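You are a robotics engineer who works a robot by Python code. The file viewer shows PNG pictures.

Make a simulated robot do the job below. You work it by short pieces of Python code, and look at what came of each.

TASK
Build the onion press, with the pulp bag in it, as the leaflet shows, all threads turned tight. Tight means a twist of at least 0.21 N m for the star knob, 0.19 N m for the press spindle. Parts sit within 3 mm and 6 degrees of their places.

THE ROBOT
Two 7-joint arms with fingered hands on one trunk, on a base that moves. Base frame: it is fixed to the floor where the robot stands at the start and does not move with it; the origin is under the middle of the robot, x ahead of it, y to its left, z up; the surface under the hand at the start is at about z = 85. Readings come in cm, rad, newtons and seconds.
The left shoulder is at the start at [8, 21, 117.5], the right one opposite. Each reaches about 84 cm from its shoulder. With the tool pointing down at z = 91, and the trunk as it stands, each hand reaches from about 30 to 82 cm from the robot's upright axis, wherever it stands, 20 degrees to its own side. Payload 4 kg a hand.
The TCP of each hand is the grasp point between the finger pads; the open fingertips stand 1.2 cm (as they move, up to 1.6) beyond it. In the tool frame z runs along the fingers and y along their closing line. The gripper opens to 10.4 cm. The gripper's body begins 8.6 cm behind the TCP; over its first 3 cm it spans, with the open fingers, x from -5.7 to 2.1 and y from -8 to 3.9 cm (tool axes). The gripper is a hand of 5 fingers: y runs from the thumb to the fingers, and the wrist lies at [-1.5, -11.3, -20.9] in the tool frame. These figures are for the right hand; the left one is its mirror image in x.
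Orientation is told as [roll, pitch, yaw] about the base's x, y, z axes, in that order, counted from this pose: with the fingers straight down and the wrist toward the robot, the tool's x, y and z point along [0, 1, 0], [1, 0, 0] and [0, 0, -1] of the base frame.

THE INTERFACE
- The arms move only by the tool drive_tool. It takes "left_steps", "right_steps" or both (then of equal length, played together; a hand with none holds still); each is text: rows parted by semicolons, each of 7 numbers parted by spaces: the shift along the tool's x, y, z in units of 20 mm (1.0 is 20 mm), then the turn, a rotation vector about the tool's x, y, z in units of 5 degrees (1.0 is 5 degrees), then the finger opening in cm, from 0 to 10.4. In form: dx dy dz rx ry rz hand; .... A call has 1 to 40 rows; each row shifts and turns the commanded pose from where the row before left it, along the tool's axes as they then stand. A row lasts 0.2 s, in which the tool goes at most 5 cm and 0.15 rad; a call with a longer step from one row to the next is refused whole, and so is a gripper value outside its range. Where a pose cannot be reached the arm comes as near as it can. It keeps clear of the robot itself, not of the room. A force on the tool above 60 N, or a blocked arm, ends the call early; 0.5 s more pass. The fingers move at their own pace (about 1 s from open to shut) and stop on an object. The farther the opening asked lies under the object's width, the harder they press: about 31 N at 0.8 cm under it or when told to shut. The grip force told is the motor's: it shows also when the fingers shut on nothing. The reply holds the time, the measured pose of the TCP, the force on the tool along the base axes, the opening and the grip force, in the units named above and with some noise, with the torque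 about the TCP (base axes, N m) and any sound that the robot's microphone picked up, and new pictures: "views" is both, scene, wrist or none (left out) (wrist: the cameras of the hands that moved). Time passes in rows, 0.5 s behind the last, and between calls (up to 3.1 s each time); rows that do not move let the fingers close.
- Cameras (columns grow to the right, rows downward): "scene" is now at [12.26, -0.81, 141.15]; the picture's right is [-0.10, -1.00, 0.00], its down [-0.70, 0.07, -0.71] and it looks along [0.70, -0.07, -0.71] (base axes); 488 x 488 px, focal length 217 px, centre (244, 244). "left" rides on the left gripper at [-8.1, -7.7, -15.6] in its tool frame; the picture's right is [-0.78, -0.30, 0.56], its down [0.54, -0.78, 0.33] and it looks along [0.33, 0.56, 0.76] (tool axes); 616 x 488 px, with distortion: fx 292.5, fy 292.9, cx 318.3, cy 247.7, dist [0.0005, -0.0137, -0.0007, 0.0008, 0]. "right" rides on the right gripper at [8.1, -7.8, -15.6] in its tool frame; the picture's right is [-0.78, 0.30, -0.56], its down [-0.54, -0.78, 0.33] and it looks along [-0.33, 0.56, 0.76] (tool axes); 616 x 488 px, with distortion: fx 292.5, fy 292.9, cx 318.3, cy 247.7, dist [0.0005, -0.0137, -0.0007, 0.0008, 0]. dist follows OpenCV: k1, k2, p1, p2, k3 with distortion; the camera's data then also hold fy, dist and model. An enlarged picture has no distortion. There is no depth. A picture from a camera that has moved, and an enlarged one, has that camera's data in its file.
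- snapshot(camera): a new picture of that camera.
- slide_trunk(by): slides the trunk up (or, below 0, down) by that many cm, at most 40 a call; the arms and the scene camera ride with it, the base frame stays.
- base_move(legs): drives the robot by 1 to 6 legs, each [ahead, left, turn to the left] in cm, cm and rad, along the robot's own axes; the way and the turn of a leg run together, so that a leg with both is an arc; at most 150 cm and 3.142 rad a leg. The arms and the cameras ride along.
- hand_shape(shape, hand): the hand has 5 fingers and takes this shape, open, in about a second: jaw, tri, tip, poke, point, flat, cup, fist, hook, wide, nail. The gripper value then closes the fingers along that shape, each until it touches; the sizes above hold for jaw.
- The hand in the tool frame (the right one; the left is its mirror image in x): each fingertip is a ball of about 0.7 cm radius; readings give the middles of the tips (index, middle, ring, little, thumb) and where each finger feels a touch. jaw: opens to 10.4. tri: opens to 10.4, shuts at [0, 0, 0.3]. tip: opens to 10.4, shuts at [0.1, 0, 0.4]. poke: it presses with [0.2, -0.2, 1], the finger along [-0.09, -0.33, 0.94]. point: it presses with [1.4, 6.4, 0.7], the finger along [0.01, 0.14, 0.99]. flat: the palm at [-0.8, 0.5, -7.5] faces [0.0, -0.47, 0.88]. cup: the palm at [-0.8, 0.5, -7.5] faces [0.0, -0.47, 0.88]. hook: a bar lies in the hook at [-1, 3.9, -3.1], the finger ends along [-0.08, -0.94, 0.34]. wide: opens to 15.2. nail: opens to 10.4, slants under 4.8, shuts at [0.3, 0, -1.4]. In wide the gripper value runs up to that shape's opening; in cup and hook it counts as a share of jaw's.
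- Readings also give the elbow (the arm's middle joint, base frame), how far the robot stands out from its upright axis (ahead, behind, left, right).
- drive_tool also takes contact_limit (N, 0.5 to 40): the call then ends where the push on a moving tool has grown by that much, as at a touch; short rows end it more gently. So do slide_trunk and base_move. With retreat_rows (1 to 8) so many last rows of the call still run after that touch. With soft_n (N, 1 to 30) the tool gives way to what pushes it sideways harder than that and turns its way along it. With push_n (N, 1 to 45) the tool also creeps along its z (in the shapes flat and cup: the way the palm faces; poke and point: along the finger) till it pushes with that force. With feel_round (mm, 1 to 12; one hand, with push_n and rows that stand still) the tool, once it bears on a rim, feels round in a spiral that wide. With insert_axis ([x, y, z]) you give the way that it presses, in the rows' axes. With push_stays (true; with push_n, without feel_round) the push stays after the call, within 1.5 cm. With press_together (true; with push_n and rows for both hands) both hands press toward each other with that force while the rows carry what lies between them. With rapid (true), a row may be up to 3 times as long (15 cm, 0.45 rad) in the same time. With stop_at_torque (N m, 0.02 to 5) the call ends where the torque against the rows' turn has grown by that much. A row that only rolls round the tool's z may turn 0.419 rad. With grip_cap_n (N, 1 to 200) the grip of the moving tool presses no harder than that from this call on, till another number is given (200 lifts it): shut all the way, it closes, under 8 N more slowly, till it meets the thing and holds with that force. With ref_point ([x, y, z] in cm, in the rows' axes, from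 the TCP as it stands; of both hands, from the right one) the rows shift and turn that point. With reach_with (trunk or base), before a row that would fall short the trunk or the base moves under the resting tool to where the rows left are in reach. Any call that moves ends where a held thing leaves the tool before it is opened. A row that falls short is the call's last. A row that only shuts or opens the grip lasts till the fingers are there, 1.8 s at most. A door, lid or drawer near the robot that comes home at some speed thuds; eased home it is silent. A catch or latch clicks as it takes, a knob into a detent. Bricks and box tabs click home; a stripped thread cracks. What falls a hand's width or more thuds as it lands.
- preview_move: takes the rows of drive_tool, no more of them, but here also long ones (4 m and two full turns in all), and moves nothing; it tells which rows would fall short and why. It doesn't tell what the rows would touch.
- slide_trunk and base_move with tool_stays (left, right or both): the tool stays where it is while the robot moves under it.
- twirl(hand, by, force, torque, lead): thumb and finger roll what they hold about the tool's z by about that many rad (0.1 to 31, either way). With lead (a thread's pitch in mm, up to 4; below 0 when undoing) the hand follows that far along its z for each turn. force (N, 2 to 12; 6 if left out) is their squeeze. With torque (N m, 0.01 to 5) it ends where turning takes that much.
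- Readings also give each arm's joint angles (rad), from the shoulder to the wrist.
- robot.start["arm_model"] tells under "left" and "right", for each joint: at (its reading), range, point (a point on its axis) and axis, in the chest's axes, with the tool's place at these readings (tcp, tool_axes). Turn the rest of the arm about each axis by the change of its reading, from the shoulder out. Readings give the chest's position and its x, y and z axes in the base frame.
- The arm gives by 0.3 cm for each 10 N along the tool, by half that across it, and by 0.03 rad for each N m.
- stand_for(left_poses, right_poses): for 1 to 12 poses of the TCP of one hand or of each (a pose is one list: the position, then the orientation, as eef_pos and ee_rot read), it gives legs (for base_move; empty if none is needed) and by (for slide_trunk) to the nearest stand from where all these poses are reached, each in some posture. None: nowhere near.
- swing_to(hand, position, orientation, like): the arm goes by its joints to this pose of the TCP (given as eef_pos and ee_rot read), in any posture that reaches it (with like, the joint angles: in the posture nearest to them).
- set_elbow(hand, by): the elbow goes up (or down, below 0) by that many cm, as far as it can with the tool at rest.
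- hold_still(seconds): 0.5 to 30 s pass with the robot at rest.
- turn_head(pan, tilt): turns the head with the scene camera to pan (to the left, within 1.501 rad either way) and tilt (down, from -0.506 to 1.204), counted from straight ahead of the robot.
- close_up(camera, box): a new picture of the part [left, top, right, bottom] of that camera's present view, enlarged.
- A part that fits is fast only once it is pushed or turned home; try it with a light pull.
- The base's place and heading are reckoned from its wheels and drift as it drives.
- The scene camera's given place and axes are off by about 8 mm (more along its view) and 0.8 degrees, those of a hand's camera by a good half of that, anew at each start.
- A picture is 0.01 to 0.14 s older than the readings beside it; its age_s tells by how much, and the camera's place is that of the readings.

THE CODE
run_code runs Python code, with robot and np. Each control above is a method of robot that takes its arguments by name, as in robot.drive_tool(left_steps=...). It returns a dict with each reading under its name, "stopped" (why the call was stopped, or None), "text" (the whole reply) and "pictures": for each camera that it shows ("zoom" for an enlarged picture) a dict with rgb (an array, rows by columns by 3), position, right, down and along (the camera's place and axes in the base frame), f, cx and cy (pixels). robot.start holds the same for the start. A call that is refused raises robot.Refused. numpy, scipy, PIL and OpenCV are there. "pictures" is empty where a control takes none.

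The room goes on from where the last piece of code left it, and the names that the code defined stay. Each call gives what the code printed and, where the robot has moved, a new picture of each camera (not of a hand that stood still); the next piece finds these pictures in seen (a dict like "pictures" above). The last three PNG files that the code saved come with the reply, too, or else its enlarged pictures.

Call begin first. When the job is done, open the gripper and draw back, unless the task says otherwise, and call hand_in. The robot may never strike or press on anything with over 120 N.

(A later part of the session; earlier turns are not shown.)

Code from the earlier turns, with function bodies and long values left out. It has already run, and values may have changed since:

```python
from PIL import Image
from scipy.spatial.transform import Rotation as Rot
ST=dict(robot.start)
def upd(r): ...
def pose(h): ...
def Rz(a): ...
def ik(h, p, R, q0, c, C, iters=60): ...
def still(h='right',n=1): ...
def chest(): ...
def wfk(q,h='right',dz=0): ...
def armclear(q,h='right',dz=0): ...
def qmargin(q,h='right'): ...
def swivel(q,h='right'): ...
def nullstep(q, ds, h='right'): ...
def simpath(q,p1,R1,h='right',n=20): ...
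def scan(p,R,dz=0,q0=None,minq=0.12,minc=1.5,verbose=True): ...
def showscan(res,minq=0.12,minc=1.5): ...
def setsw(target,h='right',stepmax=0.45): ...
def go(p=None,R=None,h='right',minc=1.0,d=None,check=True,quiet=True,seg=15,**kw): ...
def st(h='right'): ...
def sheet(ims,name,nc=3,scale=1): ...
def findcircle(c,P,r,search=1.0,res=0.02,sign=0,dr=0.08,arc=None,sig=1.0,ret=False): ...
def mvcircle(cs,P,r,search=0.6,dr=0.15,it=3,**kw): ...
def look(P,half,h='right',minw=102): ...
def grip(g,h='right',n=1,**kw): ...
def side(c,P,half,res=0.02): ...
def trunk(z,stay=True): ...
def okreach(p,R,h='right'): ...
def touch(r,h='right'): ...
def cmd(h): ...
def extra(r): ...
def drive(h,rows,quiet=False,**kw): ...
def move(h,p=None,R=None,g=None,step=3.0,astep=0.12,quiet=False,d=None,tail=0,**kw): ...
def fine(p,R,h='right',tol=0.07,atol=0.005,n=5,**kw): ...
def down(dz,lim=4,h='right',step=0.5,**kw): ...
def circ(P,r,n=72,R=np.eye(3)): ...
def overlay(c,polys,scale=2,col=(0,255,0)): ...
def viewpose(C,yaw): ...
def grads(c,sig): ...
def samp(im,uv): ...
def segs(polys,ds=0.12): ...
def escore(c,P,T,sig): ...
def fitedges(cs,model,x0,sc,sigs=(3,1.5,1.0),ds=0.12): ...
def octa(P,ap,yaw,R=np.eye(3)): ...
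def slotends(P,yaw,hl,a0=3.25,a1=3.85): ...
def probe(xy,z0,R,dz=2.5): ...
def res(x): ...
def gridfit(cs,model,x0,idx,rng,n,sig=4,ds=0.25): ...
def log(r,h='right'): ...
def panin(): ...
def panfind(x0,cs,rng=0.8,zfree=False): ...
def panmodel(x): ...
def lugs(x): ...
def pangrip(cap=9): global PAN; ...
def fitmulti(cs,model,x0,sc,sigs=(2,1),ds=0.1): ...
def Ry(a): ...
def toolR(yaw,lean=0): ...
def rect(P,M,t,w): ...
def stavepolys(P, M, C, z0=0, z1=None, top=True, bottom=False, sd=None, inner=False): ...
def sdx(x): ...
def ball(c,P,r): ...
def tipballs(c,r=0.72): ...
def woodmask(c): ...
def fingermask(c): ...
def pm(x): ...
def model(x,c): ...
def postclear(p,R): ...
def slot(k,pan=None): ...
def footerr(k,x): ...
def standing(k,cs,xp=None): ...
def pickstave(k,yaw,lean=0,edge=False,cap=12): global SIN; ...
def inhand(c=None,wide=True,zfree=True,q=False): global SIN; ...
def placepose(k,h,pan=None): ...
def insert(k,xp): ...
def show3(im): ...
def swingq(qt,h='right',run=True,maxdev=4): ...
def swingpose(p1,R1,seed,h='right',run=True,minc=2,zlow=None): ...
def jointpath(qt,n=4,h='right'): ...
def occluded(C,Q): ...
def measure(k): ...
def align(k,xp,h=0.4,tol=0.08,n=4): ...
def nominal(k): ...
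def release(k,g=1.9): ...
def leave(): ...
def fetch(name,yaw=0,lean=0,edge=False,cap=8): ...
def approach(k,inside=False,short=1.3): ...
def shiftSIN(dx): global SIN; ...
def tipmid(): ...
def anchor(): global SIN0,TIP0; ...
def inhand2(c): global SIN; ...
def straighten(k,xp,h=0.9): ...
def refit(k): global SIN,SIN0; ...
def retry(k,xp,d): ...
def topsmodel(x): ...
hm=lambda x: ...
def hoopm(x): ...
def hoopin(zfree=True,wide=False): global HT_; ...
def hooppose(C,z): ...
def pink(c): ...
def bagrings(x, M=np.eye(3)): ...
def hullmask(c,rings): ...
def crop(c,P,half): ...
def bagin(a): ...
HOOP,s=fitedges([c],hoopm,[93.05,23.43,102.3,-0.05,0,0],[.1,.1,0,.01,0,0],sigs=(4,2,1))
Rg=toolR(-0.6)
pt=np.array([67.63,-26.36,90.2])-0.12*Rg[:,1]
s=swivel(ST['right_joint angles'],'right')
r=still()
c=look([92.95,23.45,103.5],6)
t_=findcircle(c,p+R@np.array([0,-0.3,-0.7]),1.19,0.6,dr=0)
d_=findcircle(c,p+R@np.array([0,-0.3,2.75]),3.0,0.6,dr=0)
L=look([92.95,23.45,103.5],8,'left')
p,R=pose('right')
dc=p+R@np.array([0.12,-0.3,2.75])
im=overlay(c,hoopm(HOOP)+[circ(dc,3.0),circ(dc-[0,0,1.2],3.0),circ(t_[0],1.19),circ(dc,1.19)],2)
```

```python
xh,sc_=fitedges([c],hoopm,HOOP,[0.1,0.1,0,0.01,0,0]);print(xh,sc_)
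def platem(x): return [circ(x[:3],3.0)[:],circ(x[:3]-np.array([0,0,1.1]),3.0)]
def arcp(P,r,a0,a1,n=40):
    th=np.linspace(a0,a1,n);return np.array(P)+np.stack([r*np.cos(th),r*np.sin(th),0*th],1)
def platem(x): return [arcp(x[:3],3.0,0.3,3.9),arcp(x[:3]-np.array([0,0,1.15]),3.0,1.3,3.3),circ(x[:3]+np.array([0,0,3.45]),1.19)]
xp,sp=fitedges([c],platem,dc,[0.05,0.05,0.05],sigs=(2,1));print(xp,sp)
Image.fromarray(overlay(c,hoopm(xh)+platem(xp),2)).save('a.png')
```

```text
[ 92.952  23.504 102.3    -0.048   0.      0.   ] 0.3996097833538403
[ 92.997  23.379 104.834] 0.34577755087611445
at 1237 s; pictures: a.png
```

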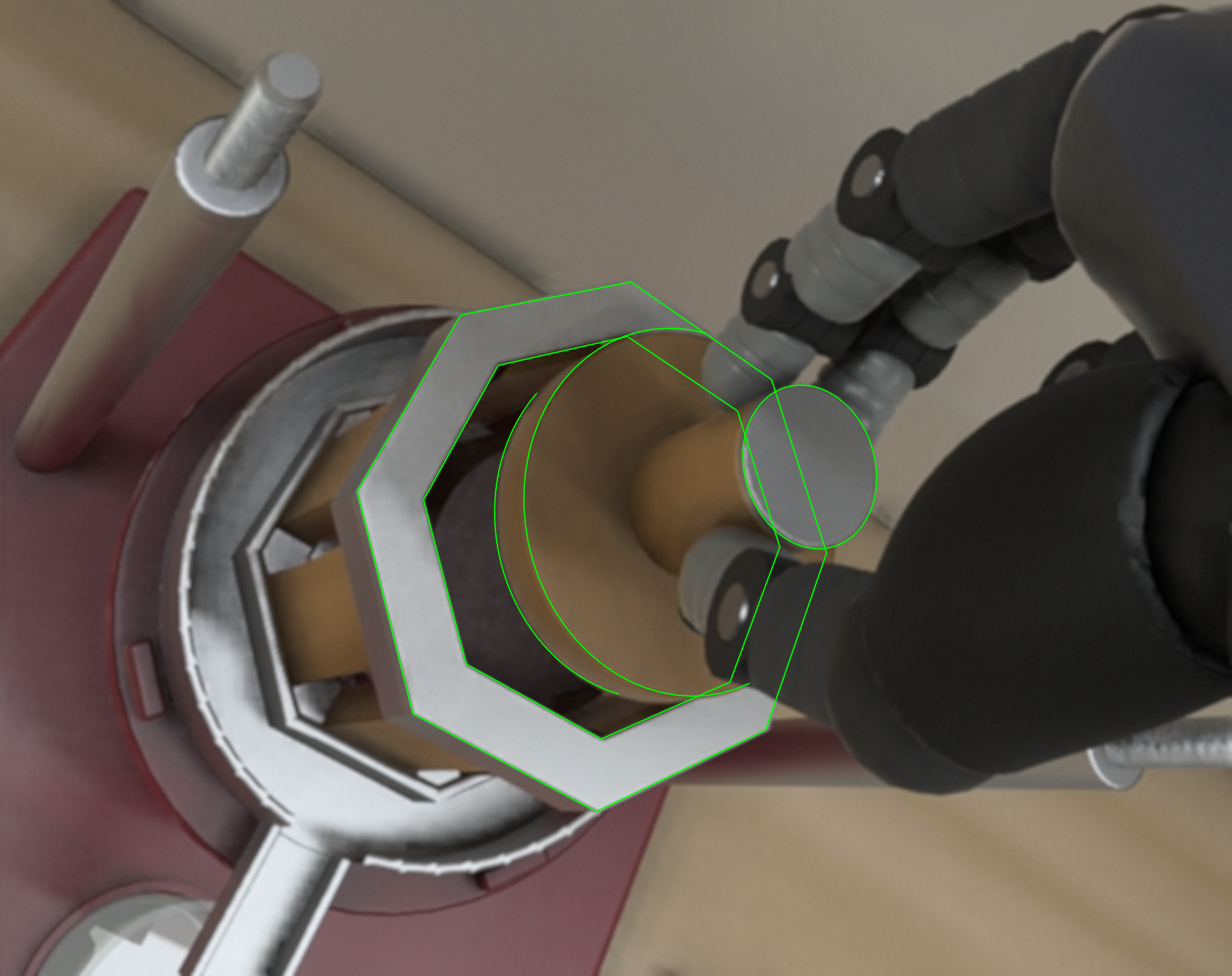

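```python
Rp=toolR(0)
print(fine([93.26,23.38,106.9],Rp,tol=0.06))
def pm2():
    p,R=pose('right');c=look([92.95,23.45,p[2]-3.5],6)
    xh_,s1=fitedges([c],hoopm,xh,[0.05,0.05,0,0.0,0,0],sigs=(2,1))
    xp_,s2=fitedges([c],platem,p+R@np.array([0.13,-0.3,2.74]),[0.05,0.05,0.05],sigs=(2,1))
    print('hoop',xh_[:2],'disc',xp_,'d',xh_[:2]-xp_[:2],round(s1,2),round(s2,2));return c,xh_,xp_
c,a_,b_=pm2()
r=down(1.5,3,step=0.3);log(r)
c,a_,b_=pm2()
L=look([92.95,23.45,103.5],8,'left')
Image.fromarray(overlay(c,hoopm(a_)+platem(b_),1.5)).save('a.png')
Image.fromarray(side(L,[92.95,23.45,103.5],(8,6),0.02)).save('b.png')
```

```text
[0.05 0.18 0.15]
hoop [93.024 23.453] disc [ 93.186  23.096 103.521] d [-0.162  0.356] 0.4 0.33
t=1241.8 right pos [93.19, 23.31, 105.34] rot [0.001, -0.001, 0.0] F [-0.2, 0.9, -0.2] T [0.01, 0.0, -0.01] w 1.49 g 7.0 stop: None
 z [93.19, 23.31, 105.34] F [-0.2, 0.9, -0.2] T [0.01, 0.0, -0.01] w 1.49 g 7.0 [[0.86, 1.32, 0.42], [-0.84, 1.36, 0.34], [-2.54, -0.46, -6.68], [-3.74, -0.57, -7.1], [0.08, -1.77, 0.25]] ['[[0.74, 0.93, 0.36], [-0.63, 0.9, 0.28], -, -, [-0.03, -1.16, 0.27]]'] 
hoop [92.96  23.404] disc [ 92.985  23.274 102.46 ] d [-0.025  0.13 ] 0.41 0.44
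at 1242 s; pictures: scene, right, a.png, b.png
```

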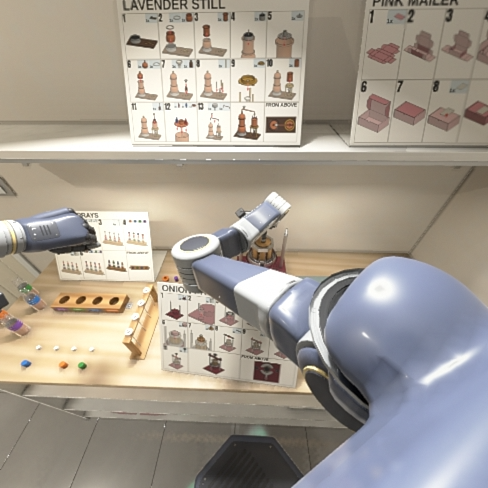

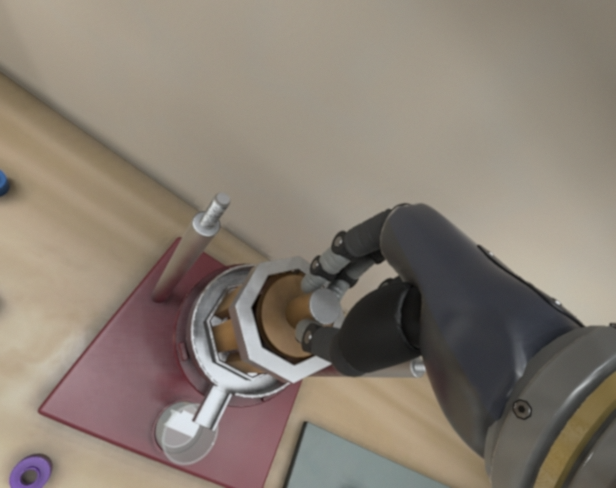

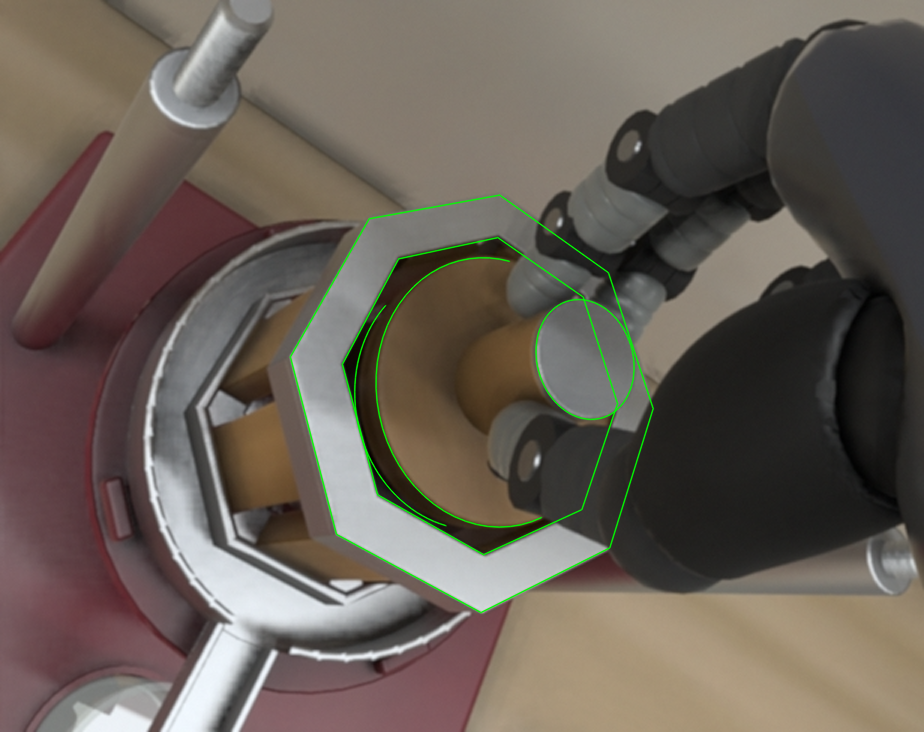

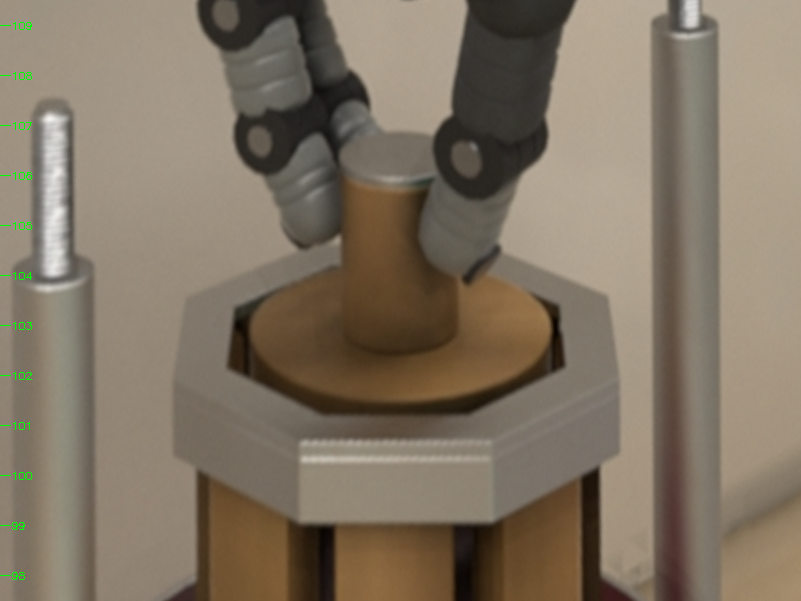

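```python
r=move('right',[93.24,23.44,104.8],Rp,step=0.3,contact_limit=3,quiet=True,tail=1);log(r)
if not r['stopped']:
    r=move('right',[93.24,23.44,102.3],Rp,step=0.25,contact_limit=3,quiet=True);log(r)
r=still();log(r)
c,a_,b_=pm2()
L=look([92.95,23.45,101.5],8,'left')
Image.fromarray(overlay(c,hoopm(a_)+platem(b_),1.5)).save('a.png')
Image.fromarray(side(L,[92.95,23.45,101.5],(8,6),0.02)).save('b.png')
```

```text
z [93.18, 23.51, 104.69] F [0.0, 0.0, -0.1] T [-0.03, -0.01, 0.01] w 1.49 g 6.7 [[0.86, 1.32, 0.42], [-0.84, 1.36, 0.34], [-2.54, -0.46, -6.68], [-3.74, -0.57, -7.1], [0.08, -1.77, 0.25]] ['[[0.71, 0.9, 0.38], [-0.66, 0.98, 0.36], -, -, [0.0, -1.16, 0.3]]'] 
  >> stopped in row 8 (right hand): the force on the tool changed by as much as was asked; the commanded pose now lies on the row's line, as far along as the tool got
 z [93.24, 23.35, 103.34] F [0.3, -0.2, 0.9] T [-0.01, -0.01, -0.02] w 1.59 g 7.2 [[0.95, 1.22, 0.41], [-0.82, 1.49, 0.28], [-2.54, -0.46, -6.68], [-3.74, -0.57, -7.1], [0.07, -1.89, 0.29]] ['[[0.62, 0.92, 0.36], [-0.6, 1.02, 0.32], -, -, [-0.11, -1.3, 0.25]]'] stopped in row 8 (right hand): the force on the tool changed by as much as was asked; the commanded pose now lies on the row's line, as far along as the tool got
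 z [93.19, 23.37, 103.35] F [0.3, 0.4, 0.1] T [0.02, -0.01, 0.0] w 1.59 g 7.1 [[0.95, 1.22, 0.41], [-0.82, 1.49, 0.28], [-2.54, -0.46, -6.68], [-3.74, -0.57, -7.1], [0.07, -1.89, 0.29]] ['[[0.64, 0.87, 0.42], [-0.62, 1.0, 0.3], -, -, [-0.06, -1.16, 0.33]]'] 
hoop [92.836 23.366] disc [ 92.935  23.279 100.666] d [-0.099  0.087] 0.35 0.33
at 1245 s; pictures: scene, right, a.png, b.png
```

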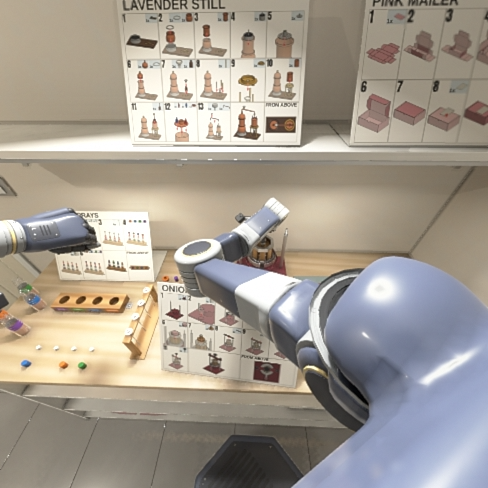

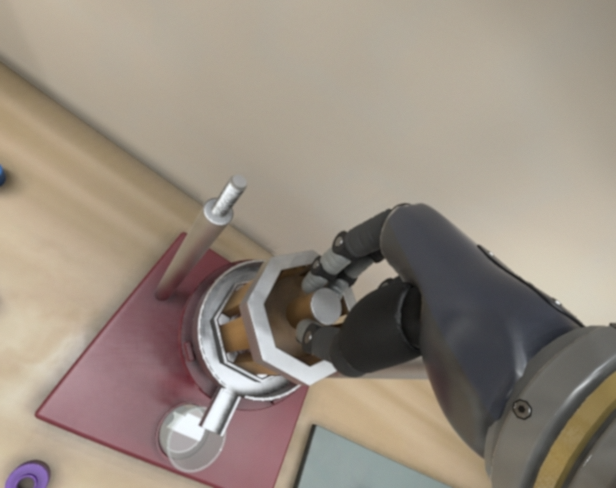

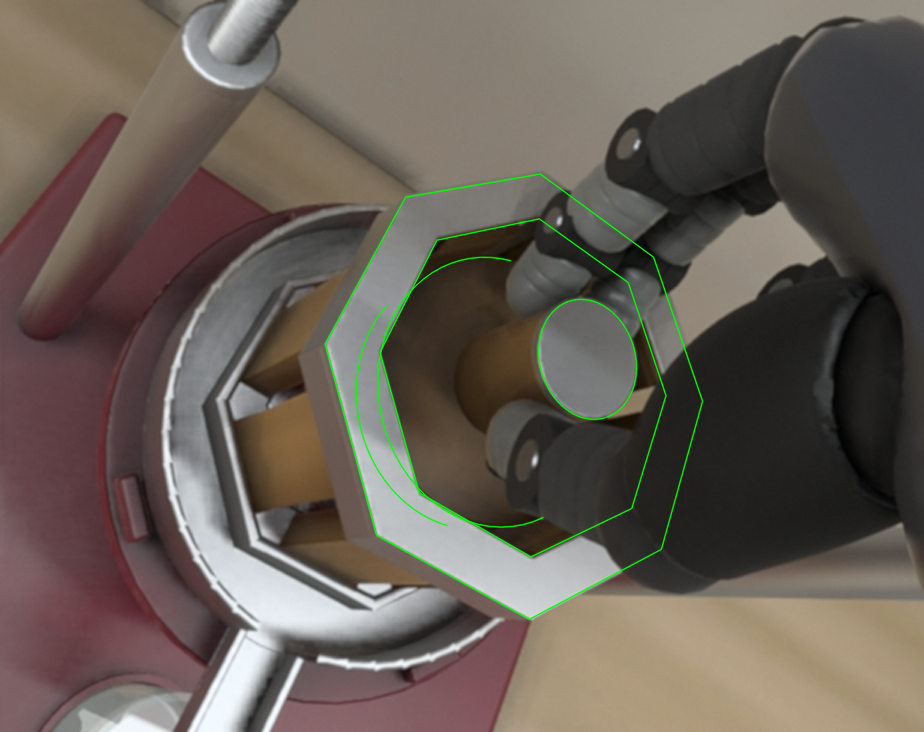

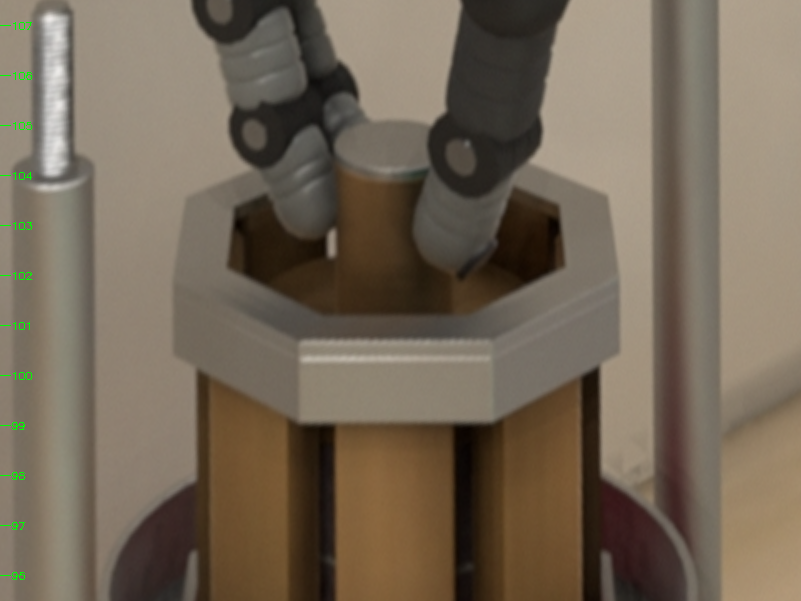

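```python
r=drive('right',[[0,0,0,0,0,0,0]]*6,quiet=True,push_n=3);log(r)
r=grip(3.4,n=2,quiet=True);log(r)
r=move('right',d=[0,0,3.5],step=0.7,quiet=True,contact_limit=4);log(r)
go([90.5,23.4,108],Rp);still()
c1=look([92.95,23.45,102.5],6)
L=look([92.95,23.45,101.5],8,'left')
go([91,22,108],toolR(0.6));still()
c2=look([92.95,23.45,102.5],6)
go([91,24.5,108],toolR(-0.4));still()
c3=look([92.95,23.45,102.5],6)
stem=mvcircle([c1,c2,c3],[92.93,23.35,104.1],1.19,0.5,dr=0.03);print(stem)
xh,sc_=fitedges([c1,c2,c3],hoopm,xh,[0.1,0.1,0.1,0.01,0,0]);print(xh,sc_)
sheet([overlay(c,hoopm(xh)+[circ(stem[0],1.19)],1) for c in (c1,c2,c3)]+[side(L,[92.95,23.45,101.5],(7,6),0.025)],'a.png',2)
```

```text
z [93.2, 23.35, 103.32] F [-0.6, 0.0, 2.3] T [0.02, 0.0, -0.02] w 1.51 g 7.4 [[0.95, 1.22, 0.41], [-0.82, 1.49, 0.28], [-2.54, -0.46, -6.68], [-3.74, -0.57, -7.1], [0.07, -1.89, 0.29]] ['[[0.54, 0.9, 0.44], [-0.66, 1.06, 0.33], -, -, [-0.07, -1.25, 0.34]]'] 
 z [93.27, 23.44, 103.32] F [-0.3, -0.3, 0.5] T [0.0, 0.02, 0.02] w 3.24 g 0.0 [[0.85, 2.36, 0.37], [-0.9, 2.35, 0.34], [-2.51, -0.62, -5.58], [-3.58, -0.79, -6.23], [-0.07, -2.59, 0.36]] [] 
 z [93.24, 23.43, 106.66] F [0.5, 0.5, -0.3] T [-0.01, -0.02, 0.0] w 3.24 g 0.0 [[0.85, 2.36, 0.37], [-0.9, 2.35, 0.34], [-2.51, -0.62, -5.58], [-3.58, -0.79, -6.23], [-0.07, -2.59, 0.36]] [] 
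(array([ 93.176,  23.293, 104.221]), 1.205, [0.081, 0.015, 0.068])
[ 93.078  23.408 102.464  -0.054   0.      0.   ] 0.3323578891404266
at 1258 s; pictures: scene, right, a.png
```

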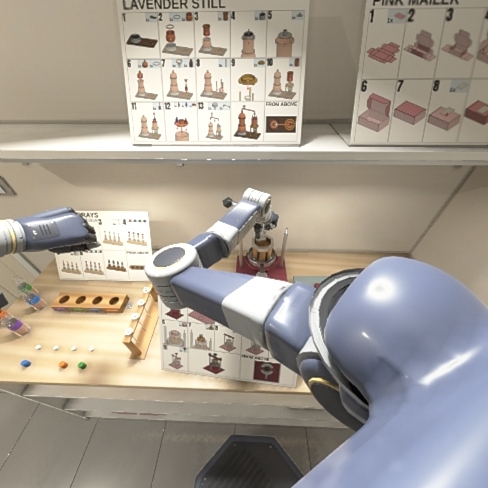

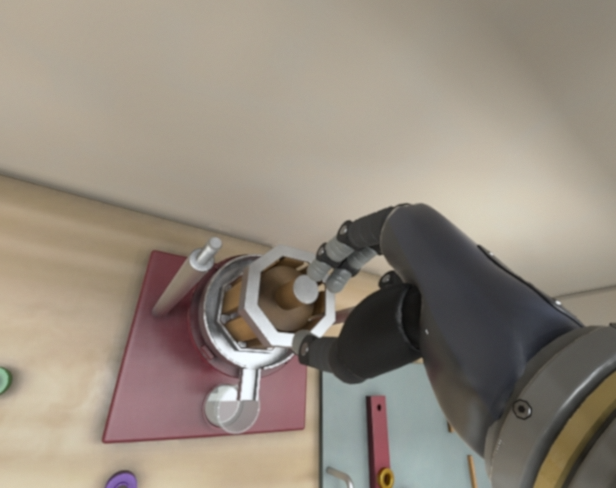

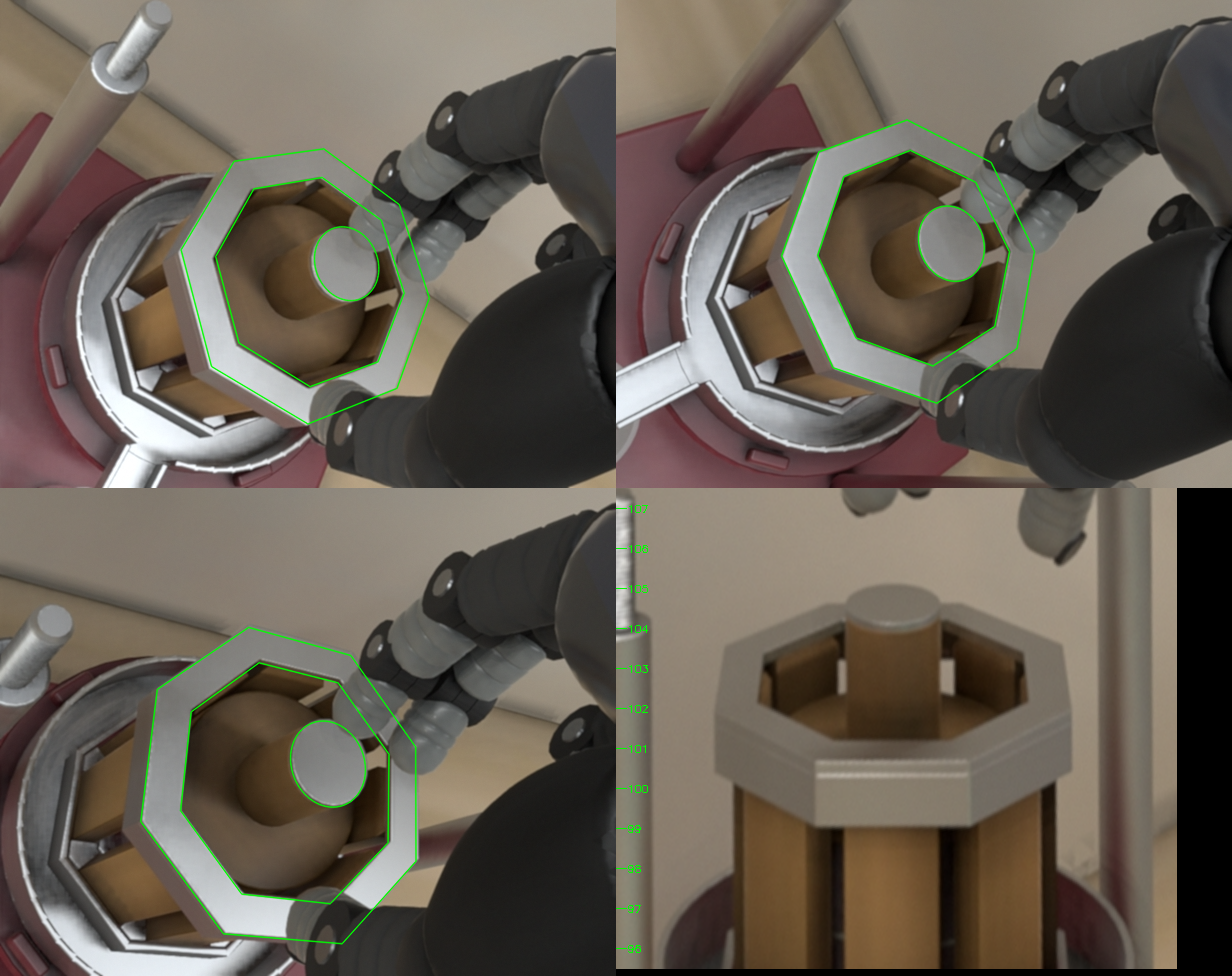

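```python
go([88,23,108],toolR(-0.1))
leave(); st()
q=np.array(ST['right_joint angles']);print(q)
print([(j['range']) for j in robot.start['arm_model']['right']['joints']] if isinstance(robot.start['arm_model']['right'],dict) and 'joints' in robot.start['arm_model']['right'] else robot.start['arm_model']['right'])
```

```text
right pos [ 78.03  14.08 105.11] rot [0.004 0.003 0.098] F [0.1, 0.6, 0.4] w 3.24 g 0.1 | sw -1.85 qm 0.65(j6) clr [11.8 10.3  9.9  8.2] zs 138.34
[-0.014  1.126  1.723  1.838 -0.482 -1.358 -1.309]
{'at': [0.33266, 1.35734, -0.48241, 1.48911, 0.56112, -2.01638, 0.39828], 'range': [[-1.8675, 1.8675], [-1.15192, 2.16421], [-2.56563, 2.56563], [0.03491, 2.56563], [-2.86234, 2.86234], [-2.00713, 2.00713], [-3.00197, 3.00197]], 'point': [[7.63, -21.05, 7.02], [7.65, -21.05, 0.02], [15.97, -23.92, -1.86], [34.73, -31.37, -7.99], [36.79, -27.32, 0.7], [44.96, -20.19, 17.98], [49.2, -20.18, 12.41]], 'axis': [[0.003, 0.0004, -1.0], [-0.3265, -0.9452, -0.0014], [0.9244, -0.319, -0.2092], [-0.1977, -0.8696, 0.4524], [0.4006, 0.3496, 0.8469], [0.3087, -0.9218, 0.2344], [0.6057, 0.0005, -0.7957]], 'slides': [False, False, False, False, False, False, False], 'tcp': [56.41, -18.67, -2.89], 'tool_axes': [[-0.0002, 1.0, 0.0005], [1.0, 0.0002, 0.0049], [0.0049, 0.0005, -1.0]]}
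at 1262 s; pictures: scene, right
```

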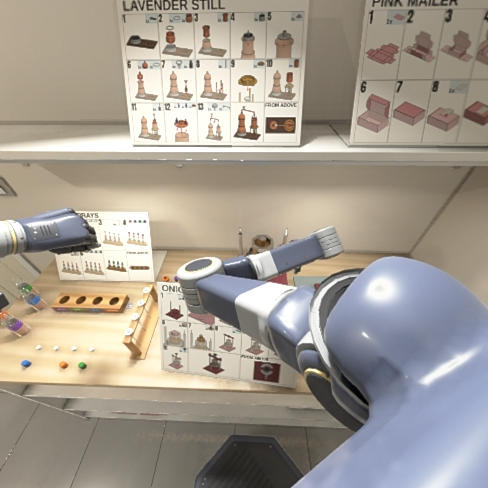

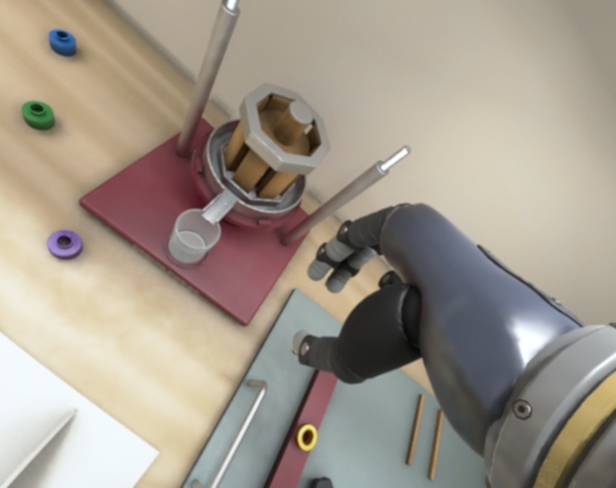

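```python
q=np.array(ST['right_joint angles'])
for yw in (-1.614,1.528):
    for dz in (-8,-4,0,4):
        res=scan(np.array([72.57,0.7,87.4]),toolR(yw),dz);print(yw,dz,showscan(res))
    qq=q.copy();y0=0.1
    for p_,y_ in (([74,4,100],yw/2),([72.6,0.7,96],yw),([72.6,0.7,87.4],yw)):
        qs,e=simpath(qq,p_,toolR(y_),'right',12);qq=qs[-1];print(round(e,2),np.round(qq,2),np.min([armclear(x) for x in qs],0),round(min(qmargin(x).min() for x in qs),2),round(swivel(qq),2))
c0=look([73,3,88],12)
go([74,4,102],toolR(-0.3));still()
c1=look([73,3,88],12)
sheet([c0['rgb'],c1['rgb']],'a.png',2)
```

```text
-1.614 -8 cccccccccc+.........++++.....ccc
-1.614 -4 cccccccccc++.........++++.....cc
-1.614 0 ccccccccc+..........++++.....ccc
-1.614 4 ccccccccc+...........++++c.ccccc
0.0 [ 0.02  1.22  1.99  1.81 -0.71 -0.72 -0.67] [11.904 10.404  5.783  4.463] 0.57 -1.6
0.02 [ 0.16  1.3   2.08  1.5  -1.9  -0.57  0.97] [11.777 10.277  4.805  3.488] 0.28 -1.38
0.02 [ 0.2   1.07  2.09  1.25 -1.91 -0.54  1.18] [9.081 7.581 0.331 3.09 ] 0.46 -1.48
1.528 -8 ......cc++++.................++.
1.528 -4 +...ccc+++++.................+++
1.528 0 +++cc++###++........+++....+++##
1.528 4 ###########+........+++++++++###
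0.0 [ 0.59  0.93  1.5   1.46 -0.34 -1.85 -1.99] [4.144 2.644 4.389 5.072] 0.16 -2.08
0.0 [ 0.95  0.9   1.16  0.93 -0.45 -1.99 -2.52] [3.015 1.515 3.01  9.071] 0.01 -2.23
0.02 [ 1.08  0.85  1.16  0.62 -0.45 -1.73 -2.53] [2.529 1.029 2.227 3.911] 0.03 -2.19
at 1263 s; pictures: scene, right, a.png
```

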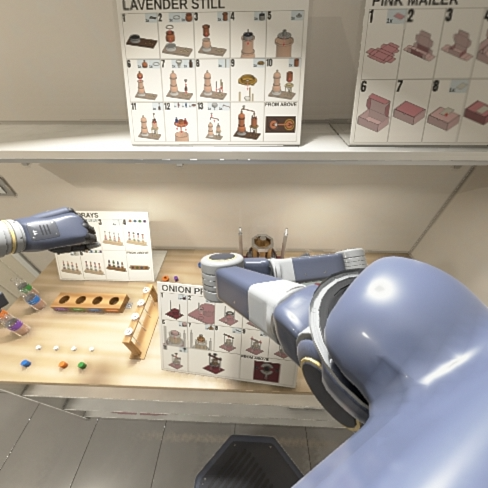

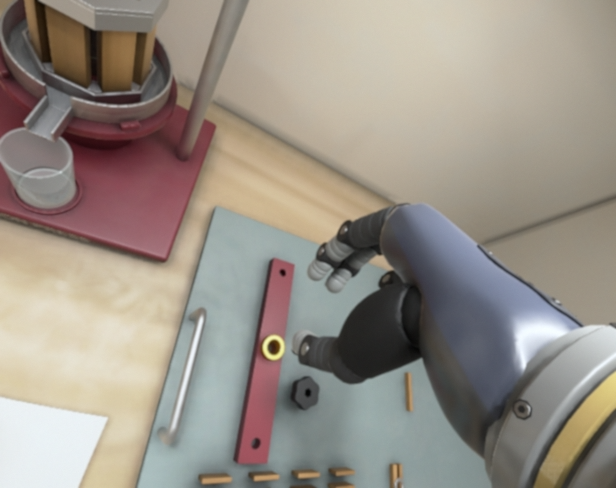

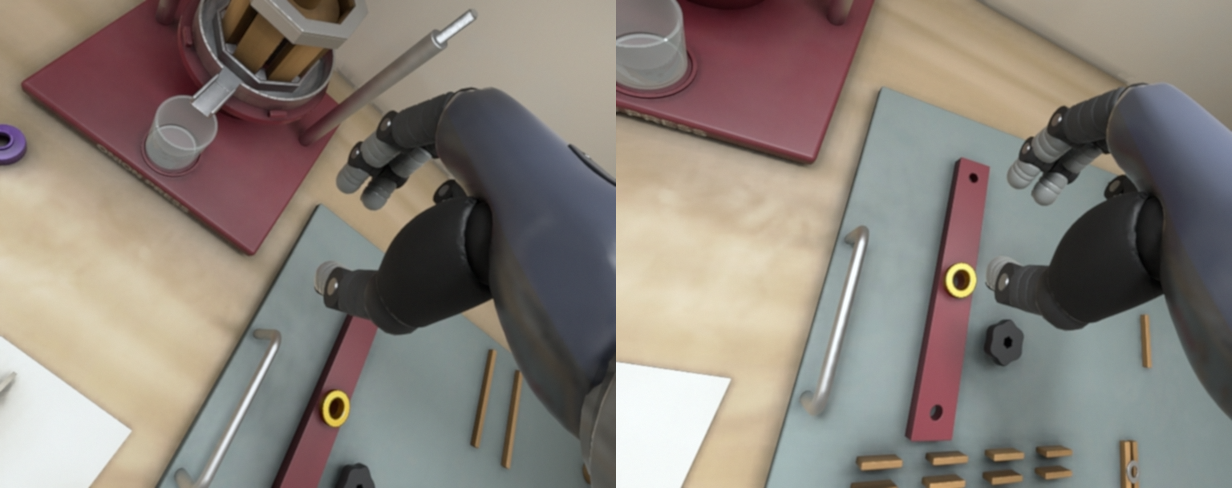

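```python
def simroute(wps,dz=0,sw=None,q=None,pr=True):
    q=np.array(ST['right_joint angles']) if q is None else np.array(q)
    p,R,_,_=wfk(q)
    c,C=chest();old=list(ST['chest position'])
    try:
        for t in np.linspace(0,1,6)[1:]:
            ST['chest position']=list(c+[0,0,dz*t]);q,e=ik('right',p,R,q,c+[0,0,dz*t],C,30)
        if sw is not None: q=nullstep(q,sw-swivel(q))
        out=[]
        for p_,R_ in wps:
            qs,e=simpath(q,p_,R_,'right',12);q=qs[-1]
            m=np.min([armclear(x) for x in qs],0);qm=np.min([qmargin(x) for x in qs],0)
            out.append((e,m.min(),qm.min()))
            if pr: print('  e',round(e,2),np.round(q,2),'clr',np.round(m,1),'qm',round(qm.min(),2),qm.argmin()+1,'sw',round(swivel(q),2))
        return out,q
    finally: ST['chest position']=old
for dz,sw in ((4,None),(6,None),(4,-1.3),(7,-1.3)):
    print(dz,sw);simroute([([73,1,96],toolR(0.6)),([72.6,0.7,93],toolR(1.528)),([72.6,0.7,87.4],toolR(1.528))],dz,sw)
for dz,sw in ((0,-1.4),(2,-1.4),(-2,-1.4)):
    print(dz,sw);simroute([([73,1,96],toolR(-0.9)),([72.6,0.7,93],toolR(-1.614)),([72.6,0.7,87.4],toolR(-1.614))],dz,sw)
```

```text
4 None
  e 0.0 [ 0.67  0.76  1.52  1.3  -0.16 -1.63 -1.92] clr [5.5 4.  3.8 3.3] qm 0.38 6 sw -2.16
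  e 0.0 [ 1.06  0.84  1.08  0.69 -0.37 -1.8  -2.5 ] clr [5.1 3.6 3.8 8.9] qm 0.21 6 sw -2.28
  e 0.02 [ 1.21  0.84  1.05  0.39 -0.4  -1.58 -2.5 ] clr [5.8 4.3 5.4 3.9] qm 0.23 6 sw -2.22
6 None
  e 0.0 [ 0.69  0.73  1.51  1.24 -0.13 -1.58 -1.93] clr [6.9 5.4 4.8 3.3] qm 0.43 6 sw -2.18
  e 0.0 [ 1.1   0.83  1.06  0.6  -0.37 -1.73 -2.5 ] clr [6.7 5.2 4.8 8.9] qm 0.28 6 sw -2.27
  e 0.02 [ 1.31  0.87  1.01  0.2  -0.43 -1.47 -2.47] clr [7.7 6.2 7.2 3.9] qm 0.16 4 sw -2.19
4 -1.3
  e 0.0 [ 0.73  1.07  1.9   1.3  -0.58 -1.51 -2.21] clr [10.1  8.6  8.6  3.3] qm 0.39 3 sw -1.65
  e 0.0 [ 1.01  0.98  1.54  0.69 -0.82 -1.71 -2.63] clr [9.  7.5 8.2 8.9] qm 0.3 6 sw -1.82
  e 0.02 [ 1.17  0.93  1.51  0.39 -0.84 -1.53 -2.57] clr [8.3 6.8 7.6 3.9] qm 0.31 6 sw -1.77
7 -1.3
  e 0.0 [ 0.75  1.    1.9   1.21 -0.53 -1.46 -2.21] clr [10.2  8.7  9.3  3.3] qm 0.35 3 sw -1.67
  e 0.0 [ 1.08  0.94  1.5   0.55 -0.8  -1.62 -2.6 ] clr [11.   9.5  9.3  8.9] qm 0.38 6 sw -1.83
  e 0.02 [ 1.39  0.91  1.41  0.04 -0.88 -1.38 -2.45] clr [11.   9.5 10.   3.9] qm 0.0 4 sw -1.74
0 -1.4
  e 0.02 [ 0.31  1.43  2.29  1.71 -0.47 -0.45 -1.21] clr [11.   9.5  3.4  2.1] qm 0.28 3 sw -1.16
  e 0.01 [ 0.49  1.55  2.57  1.42 -0.17  0.3  -1.16] clr [8.2 6.7 2.6 1.3] qm 0.0 3 sw -0.72
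  e 0.01 [ 0.5   1.37  2.56  1.26 -0.13  0.32 -1.11] clr [8.2 6.7 3.3 3.1] qm 0.0 3 sw -0.77
2 -1.4
  e 0.02 [ 0.33  1.39  2.32  1.66 -0.39 -0.43 -1.27] clr [10.7  9.2  3.4  2.1] qm 0.24 3 sw -1.15
  e 0.0 [ 0.49  1.48  2.56  1.37 -0.14  0.3  -1.15] clr [8.2 6.7 2.6 1.3] qm 0.0 3 sw -0.74
  e 0.01 [ 0.5   1.3   2.56  1.19 -0.12  0.33 -1.09] clr [8.2 6.7 3.2 3.1] qm 0.0 3 sw -0.79
-2 -1.4
  e 0.02 [ 0.29  1.48  2.25  1.75 -0.55 -0.47 -1.14] clr [11.5 10.   3.4  2.1] qm 0.31 3 sw -1.17
  e 0.01 [ 0.48  1.61  2.56  1.48 -0.18  0.31 -1.19] clr [8.3 6.8 2.6 1.3] qm 0.0 3 sw -0.7
  e 0.02 [ 0.49  1.43  2.57  1.32 -0.14  0.31 -1.13] clr [8.3 6.8 3.3 3.1] qm 0.0 3 sw -0.76
at 1263 s; pictures: none, as the robot has not moved
```

```python
trunk(140.5); setsw(-1.35)
grip(4.6,quiet=True)
cs=[look([72.6,0.7,87.5],11)]
go([73,1,95],toolR(0.6));still();st();cs.append(look([72.6,0.7,87.5],11))
go([72.6,0.7,92.5],toolR(1.1));still();st();cs.append(look([72.6,0.7,87.5],11))
go([72.6,0.7,91],toolR(1.528));still();st();cs.append(look([72.6,0.7,87.5],11))
def beamm(x,L=10.2,W=1.4,hs=8.75):
    M=Rz(x[3]);o=np.array(x[:3])
    return [o+np.array([[L,W,0],[-L,W,0],[-L,-W,0],[L,-W,0],[L,W,0]])@M.T,circ(o+M@[hs,0,0],0.46),circ(o-M@[hs,0,0],0.46),circ(o+[0,0,0.74],1.25)]
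sheet([overlay(c,beamm([72.57,0.70,87.46,-0.043]),1) for c in cs],'a.png',2)
```

```text
swivel -1.46
right pos [73.17  1.   94.85] rot [-0.001  0.002  0.598] F [-0.2, 0.2, -0.4] w 4.54 g 0.1 | sw -1.80 qm 0.43(j6) clr [7.9 6.4 5.8 8.1] zs 140.51
right pos [72.63  0.71 92.43] rot [-0.003  0.     1.099] F [0.6, 0.8, 0.2] w 4.54 g 0.0 | sw -1.91 qm 0.31(j6) clr [6.  4.5 5.  9. ] zs 140.51
right pos [72.75  0.58 91.1 ] rot [0.003 0.001 1.53 ] F [0.0, 0.6, 0.2] w 4.54 g 0.1 | sw -1.96 qm 0.27(j6) clr [6.1 4.6 5.7 7.5] zs 140.52
at 1274 s; pictures: scene, right, left, a.png
```

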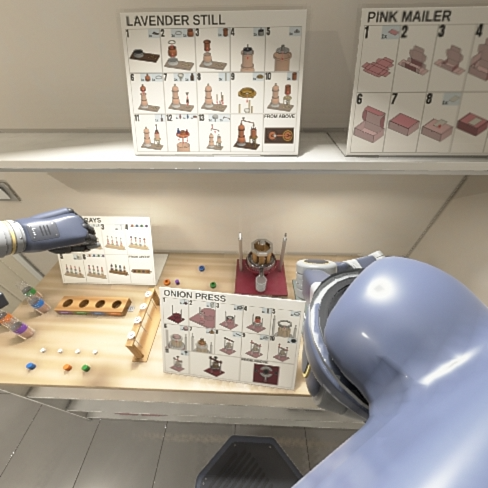

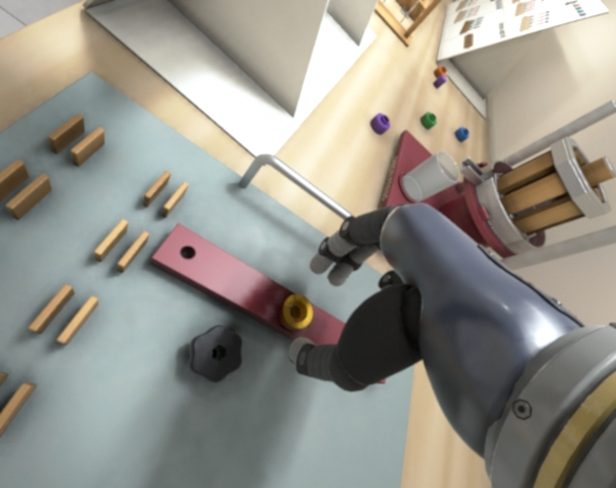

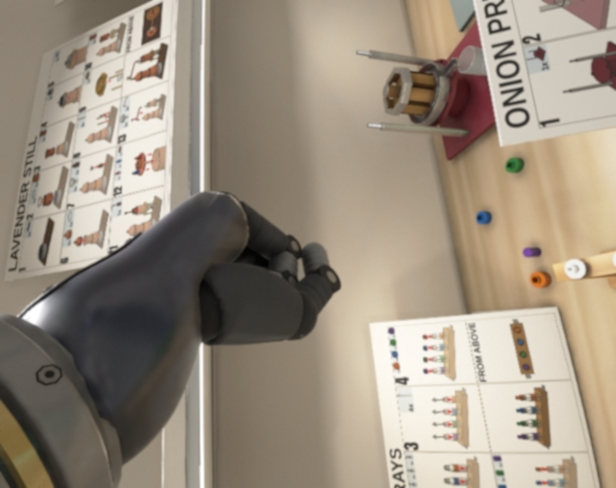

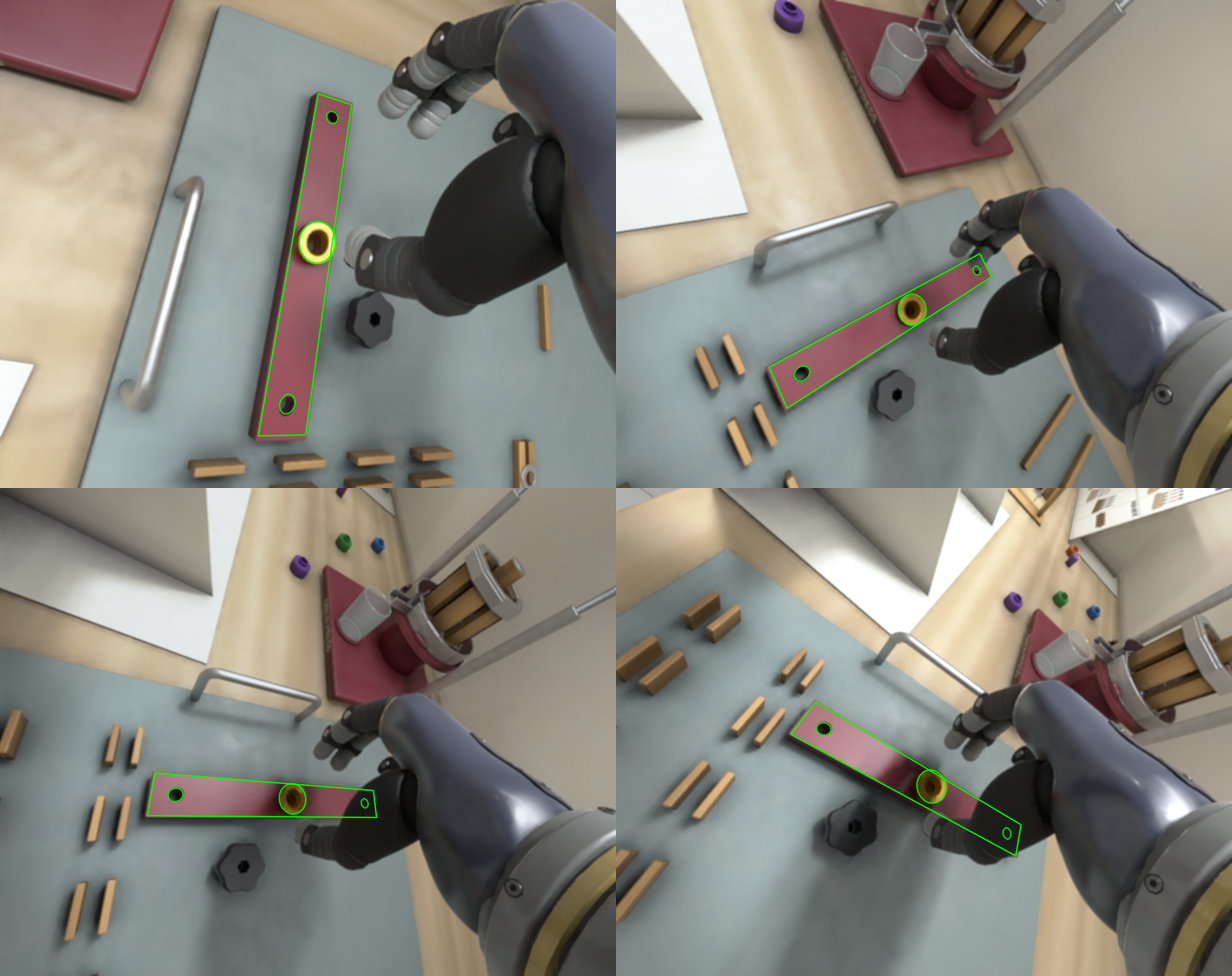

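```python
def beamfull(x): return beamm(x,x[4],x[5],x[6])
xb,s_=fitedges(cs[:2],beamfull,[72.57,0.70,87.46,-0.043,10.25,1.4,8.75],[.05,.05,.05,.003,.05,.03,.05],sigs=(2,1));print(xb,s_)
def beamnear(x,L=10.25,W=1.4,hs=8.75):
    # near half only (local -x end), for in-hand views; x=[cx,cy,cz,yaw,roll,pitch]
    M=Rz(x[3])@Rot.from_rotvec([x[4],x[5],0]).as_matrix();o=np.array(x[:3])
    return [o+np.array([[-2.0,W,0],[-L,W,0],[-L,-W,0],[-2.0,-W,0]])@M.T,circ(o-M@[hs,0,0],0.46,36,M),circ(o+M@[0,0,0.74],1.25,72,M)]
for c in cs[2:]:
    x_,s_=fitedges([c],lambda x:beamnear(x,xb[4],xb[5],xb[6]),list(xb[:4])+[0,0],[.05,.05,0,.003,0,0],sigs=(2,1));print(x_,s_)
c=look([69,0.8,87.5],7)
Image.fromarray(overlay(c,beamnear(x_,xb[4],xb[5],xb[6]),2)).save('a.png')
```

```text
[72.529  0.707 87.479 -0.045 10.356  1.51   8.785] 0.430255844652213
[72.607  0.742 87.479 -0.039  0.     0.   ] 0.4570702268745942
[72.614  0.728 87.479 -0.045  0.     0.   ] 0.4861930530552001
at 1274 s; pictures: a.png
```

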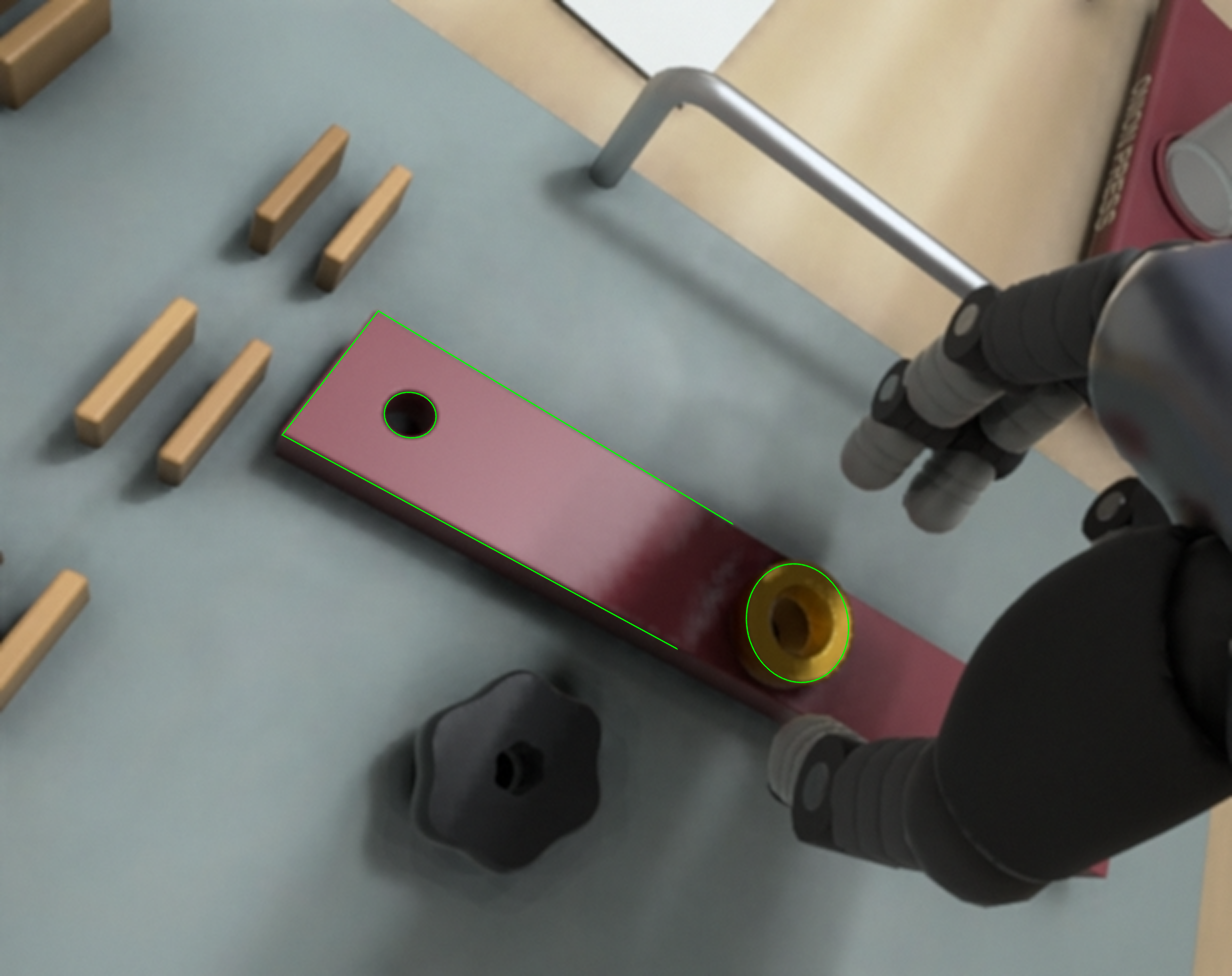

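```python
BM=(xb[4],xb[5],xb[6])
Rg=toolR(np.pi/2-0.044)
setsw(-1.6)
go([72.61,0.80,88.8],Rg);print(fine([72.61,0.80,88.6],Rg));st()
r=down(1.6,2.5,step=0.2);log(r)
```

```text
swivel -1.72
[-0.07  0.12  0.02]
right pos [72.68  0.68 88.58] rot [-0.001  0.001  1.521] F [0.5, 0.6, -0.4] w 4.54 g 0.1 | sw -1.67 qm 0.37(j7) clr [7.8 6.3 7.3 5. ] zs 140.53
  >> stopped in row 8 (right hand): the force on the tool changed by as much as was asked; the commanded pose now lies on the row's line, as far along as the tool got
t=1281.8 right pos [72.67, 0.6, 87.28] rot [0.001, 0.001, 1.521] F [-1.2, -0.4, 1.4] T [0.02, -0.01, -0.01] w 4.52 g 0.2 stop: stopped in row 8 (right hand): the force on the tool changed by as much as was asked; the commanded pose now lies on the row's line, as far along as the tool got
 z [72.67, 0.6, 87.28] F [-1.2, -0.4, 1.4] T [0.02, -0.01, -0.01] w 4.52 g 0.2 [[0.9, 2.99, 0.46], [-0.88, 2.92, 0.36], [-2.51, -0.62, -5.58], [-3.58, -0.79, -6.23], [-0.07, -3.08, 0.21]] ['[[1.32, 3.19, 1.23], -, -, -, -]'] stopped in row 8 (right hand): the force on the tool changed by as much as was asked; the commanded pose now lies on the row's line, as far along as the tool got
at 1282 s; pictures: scene, right
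```

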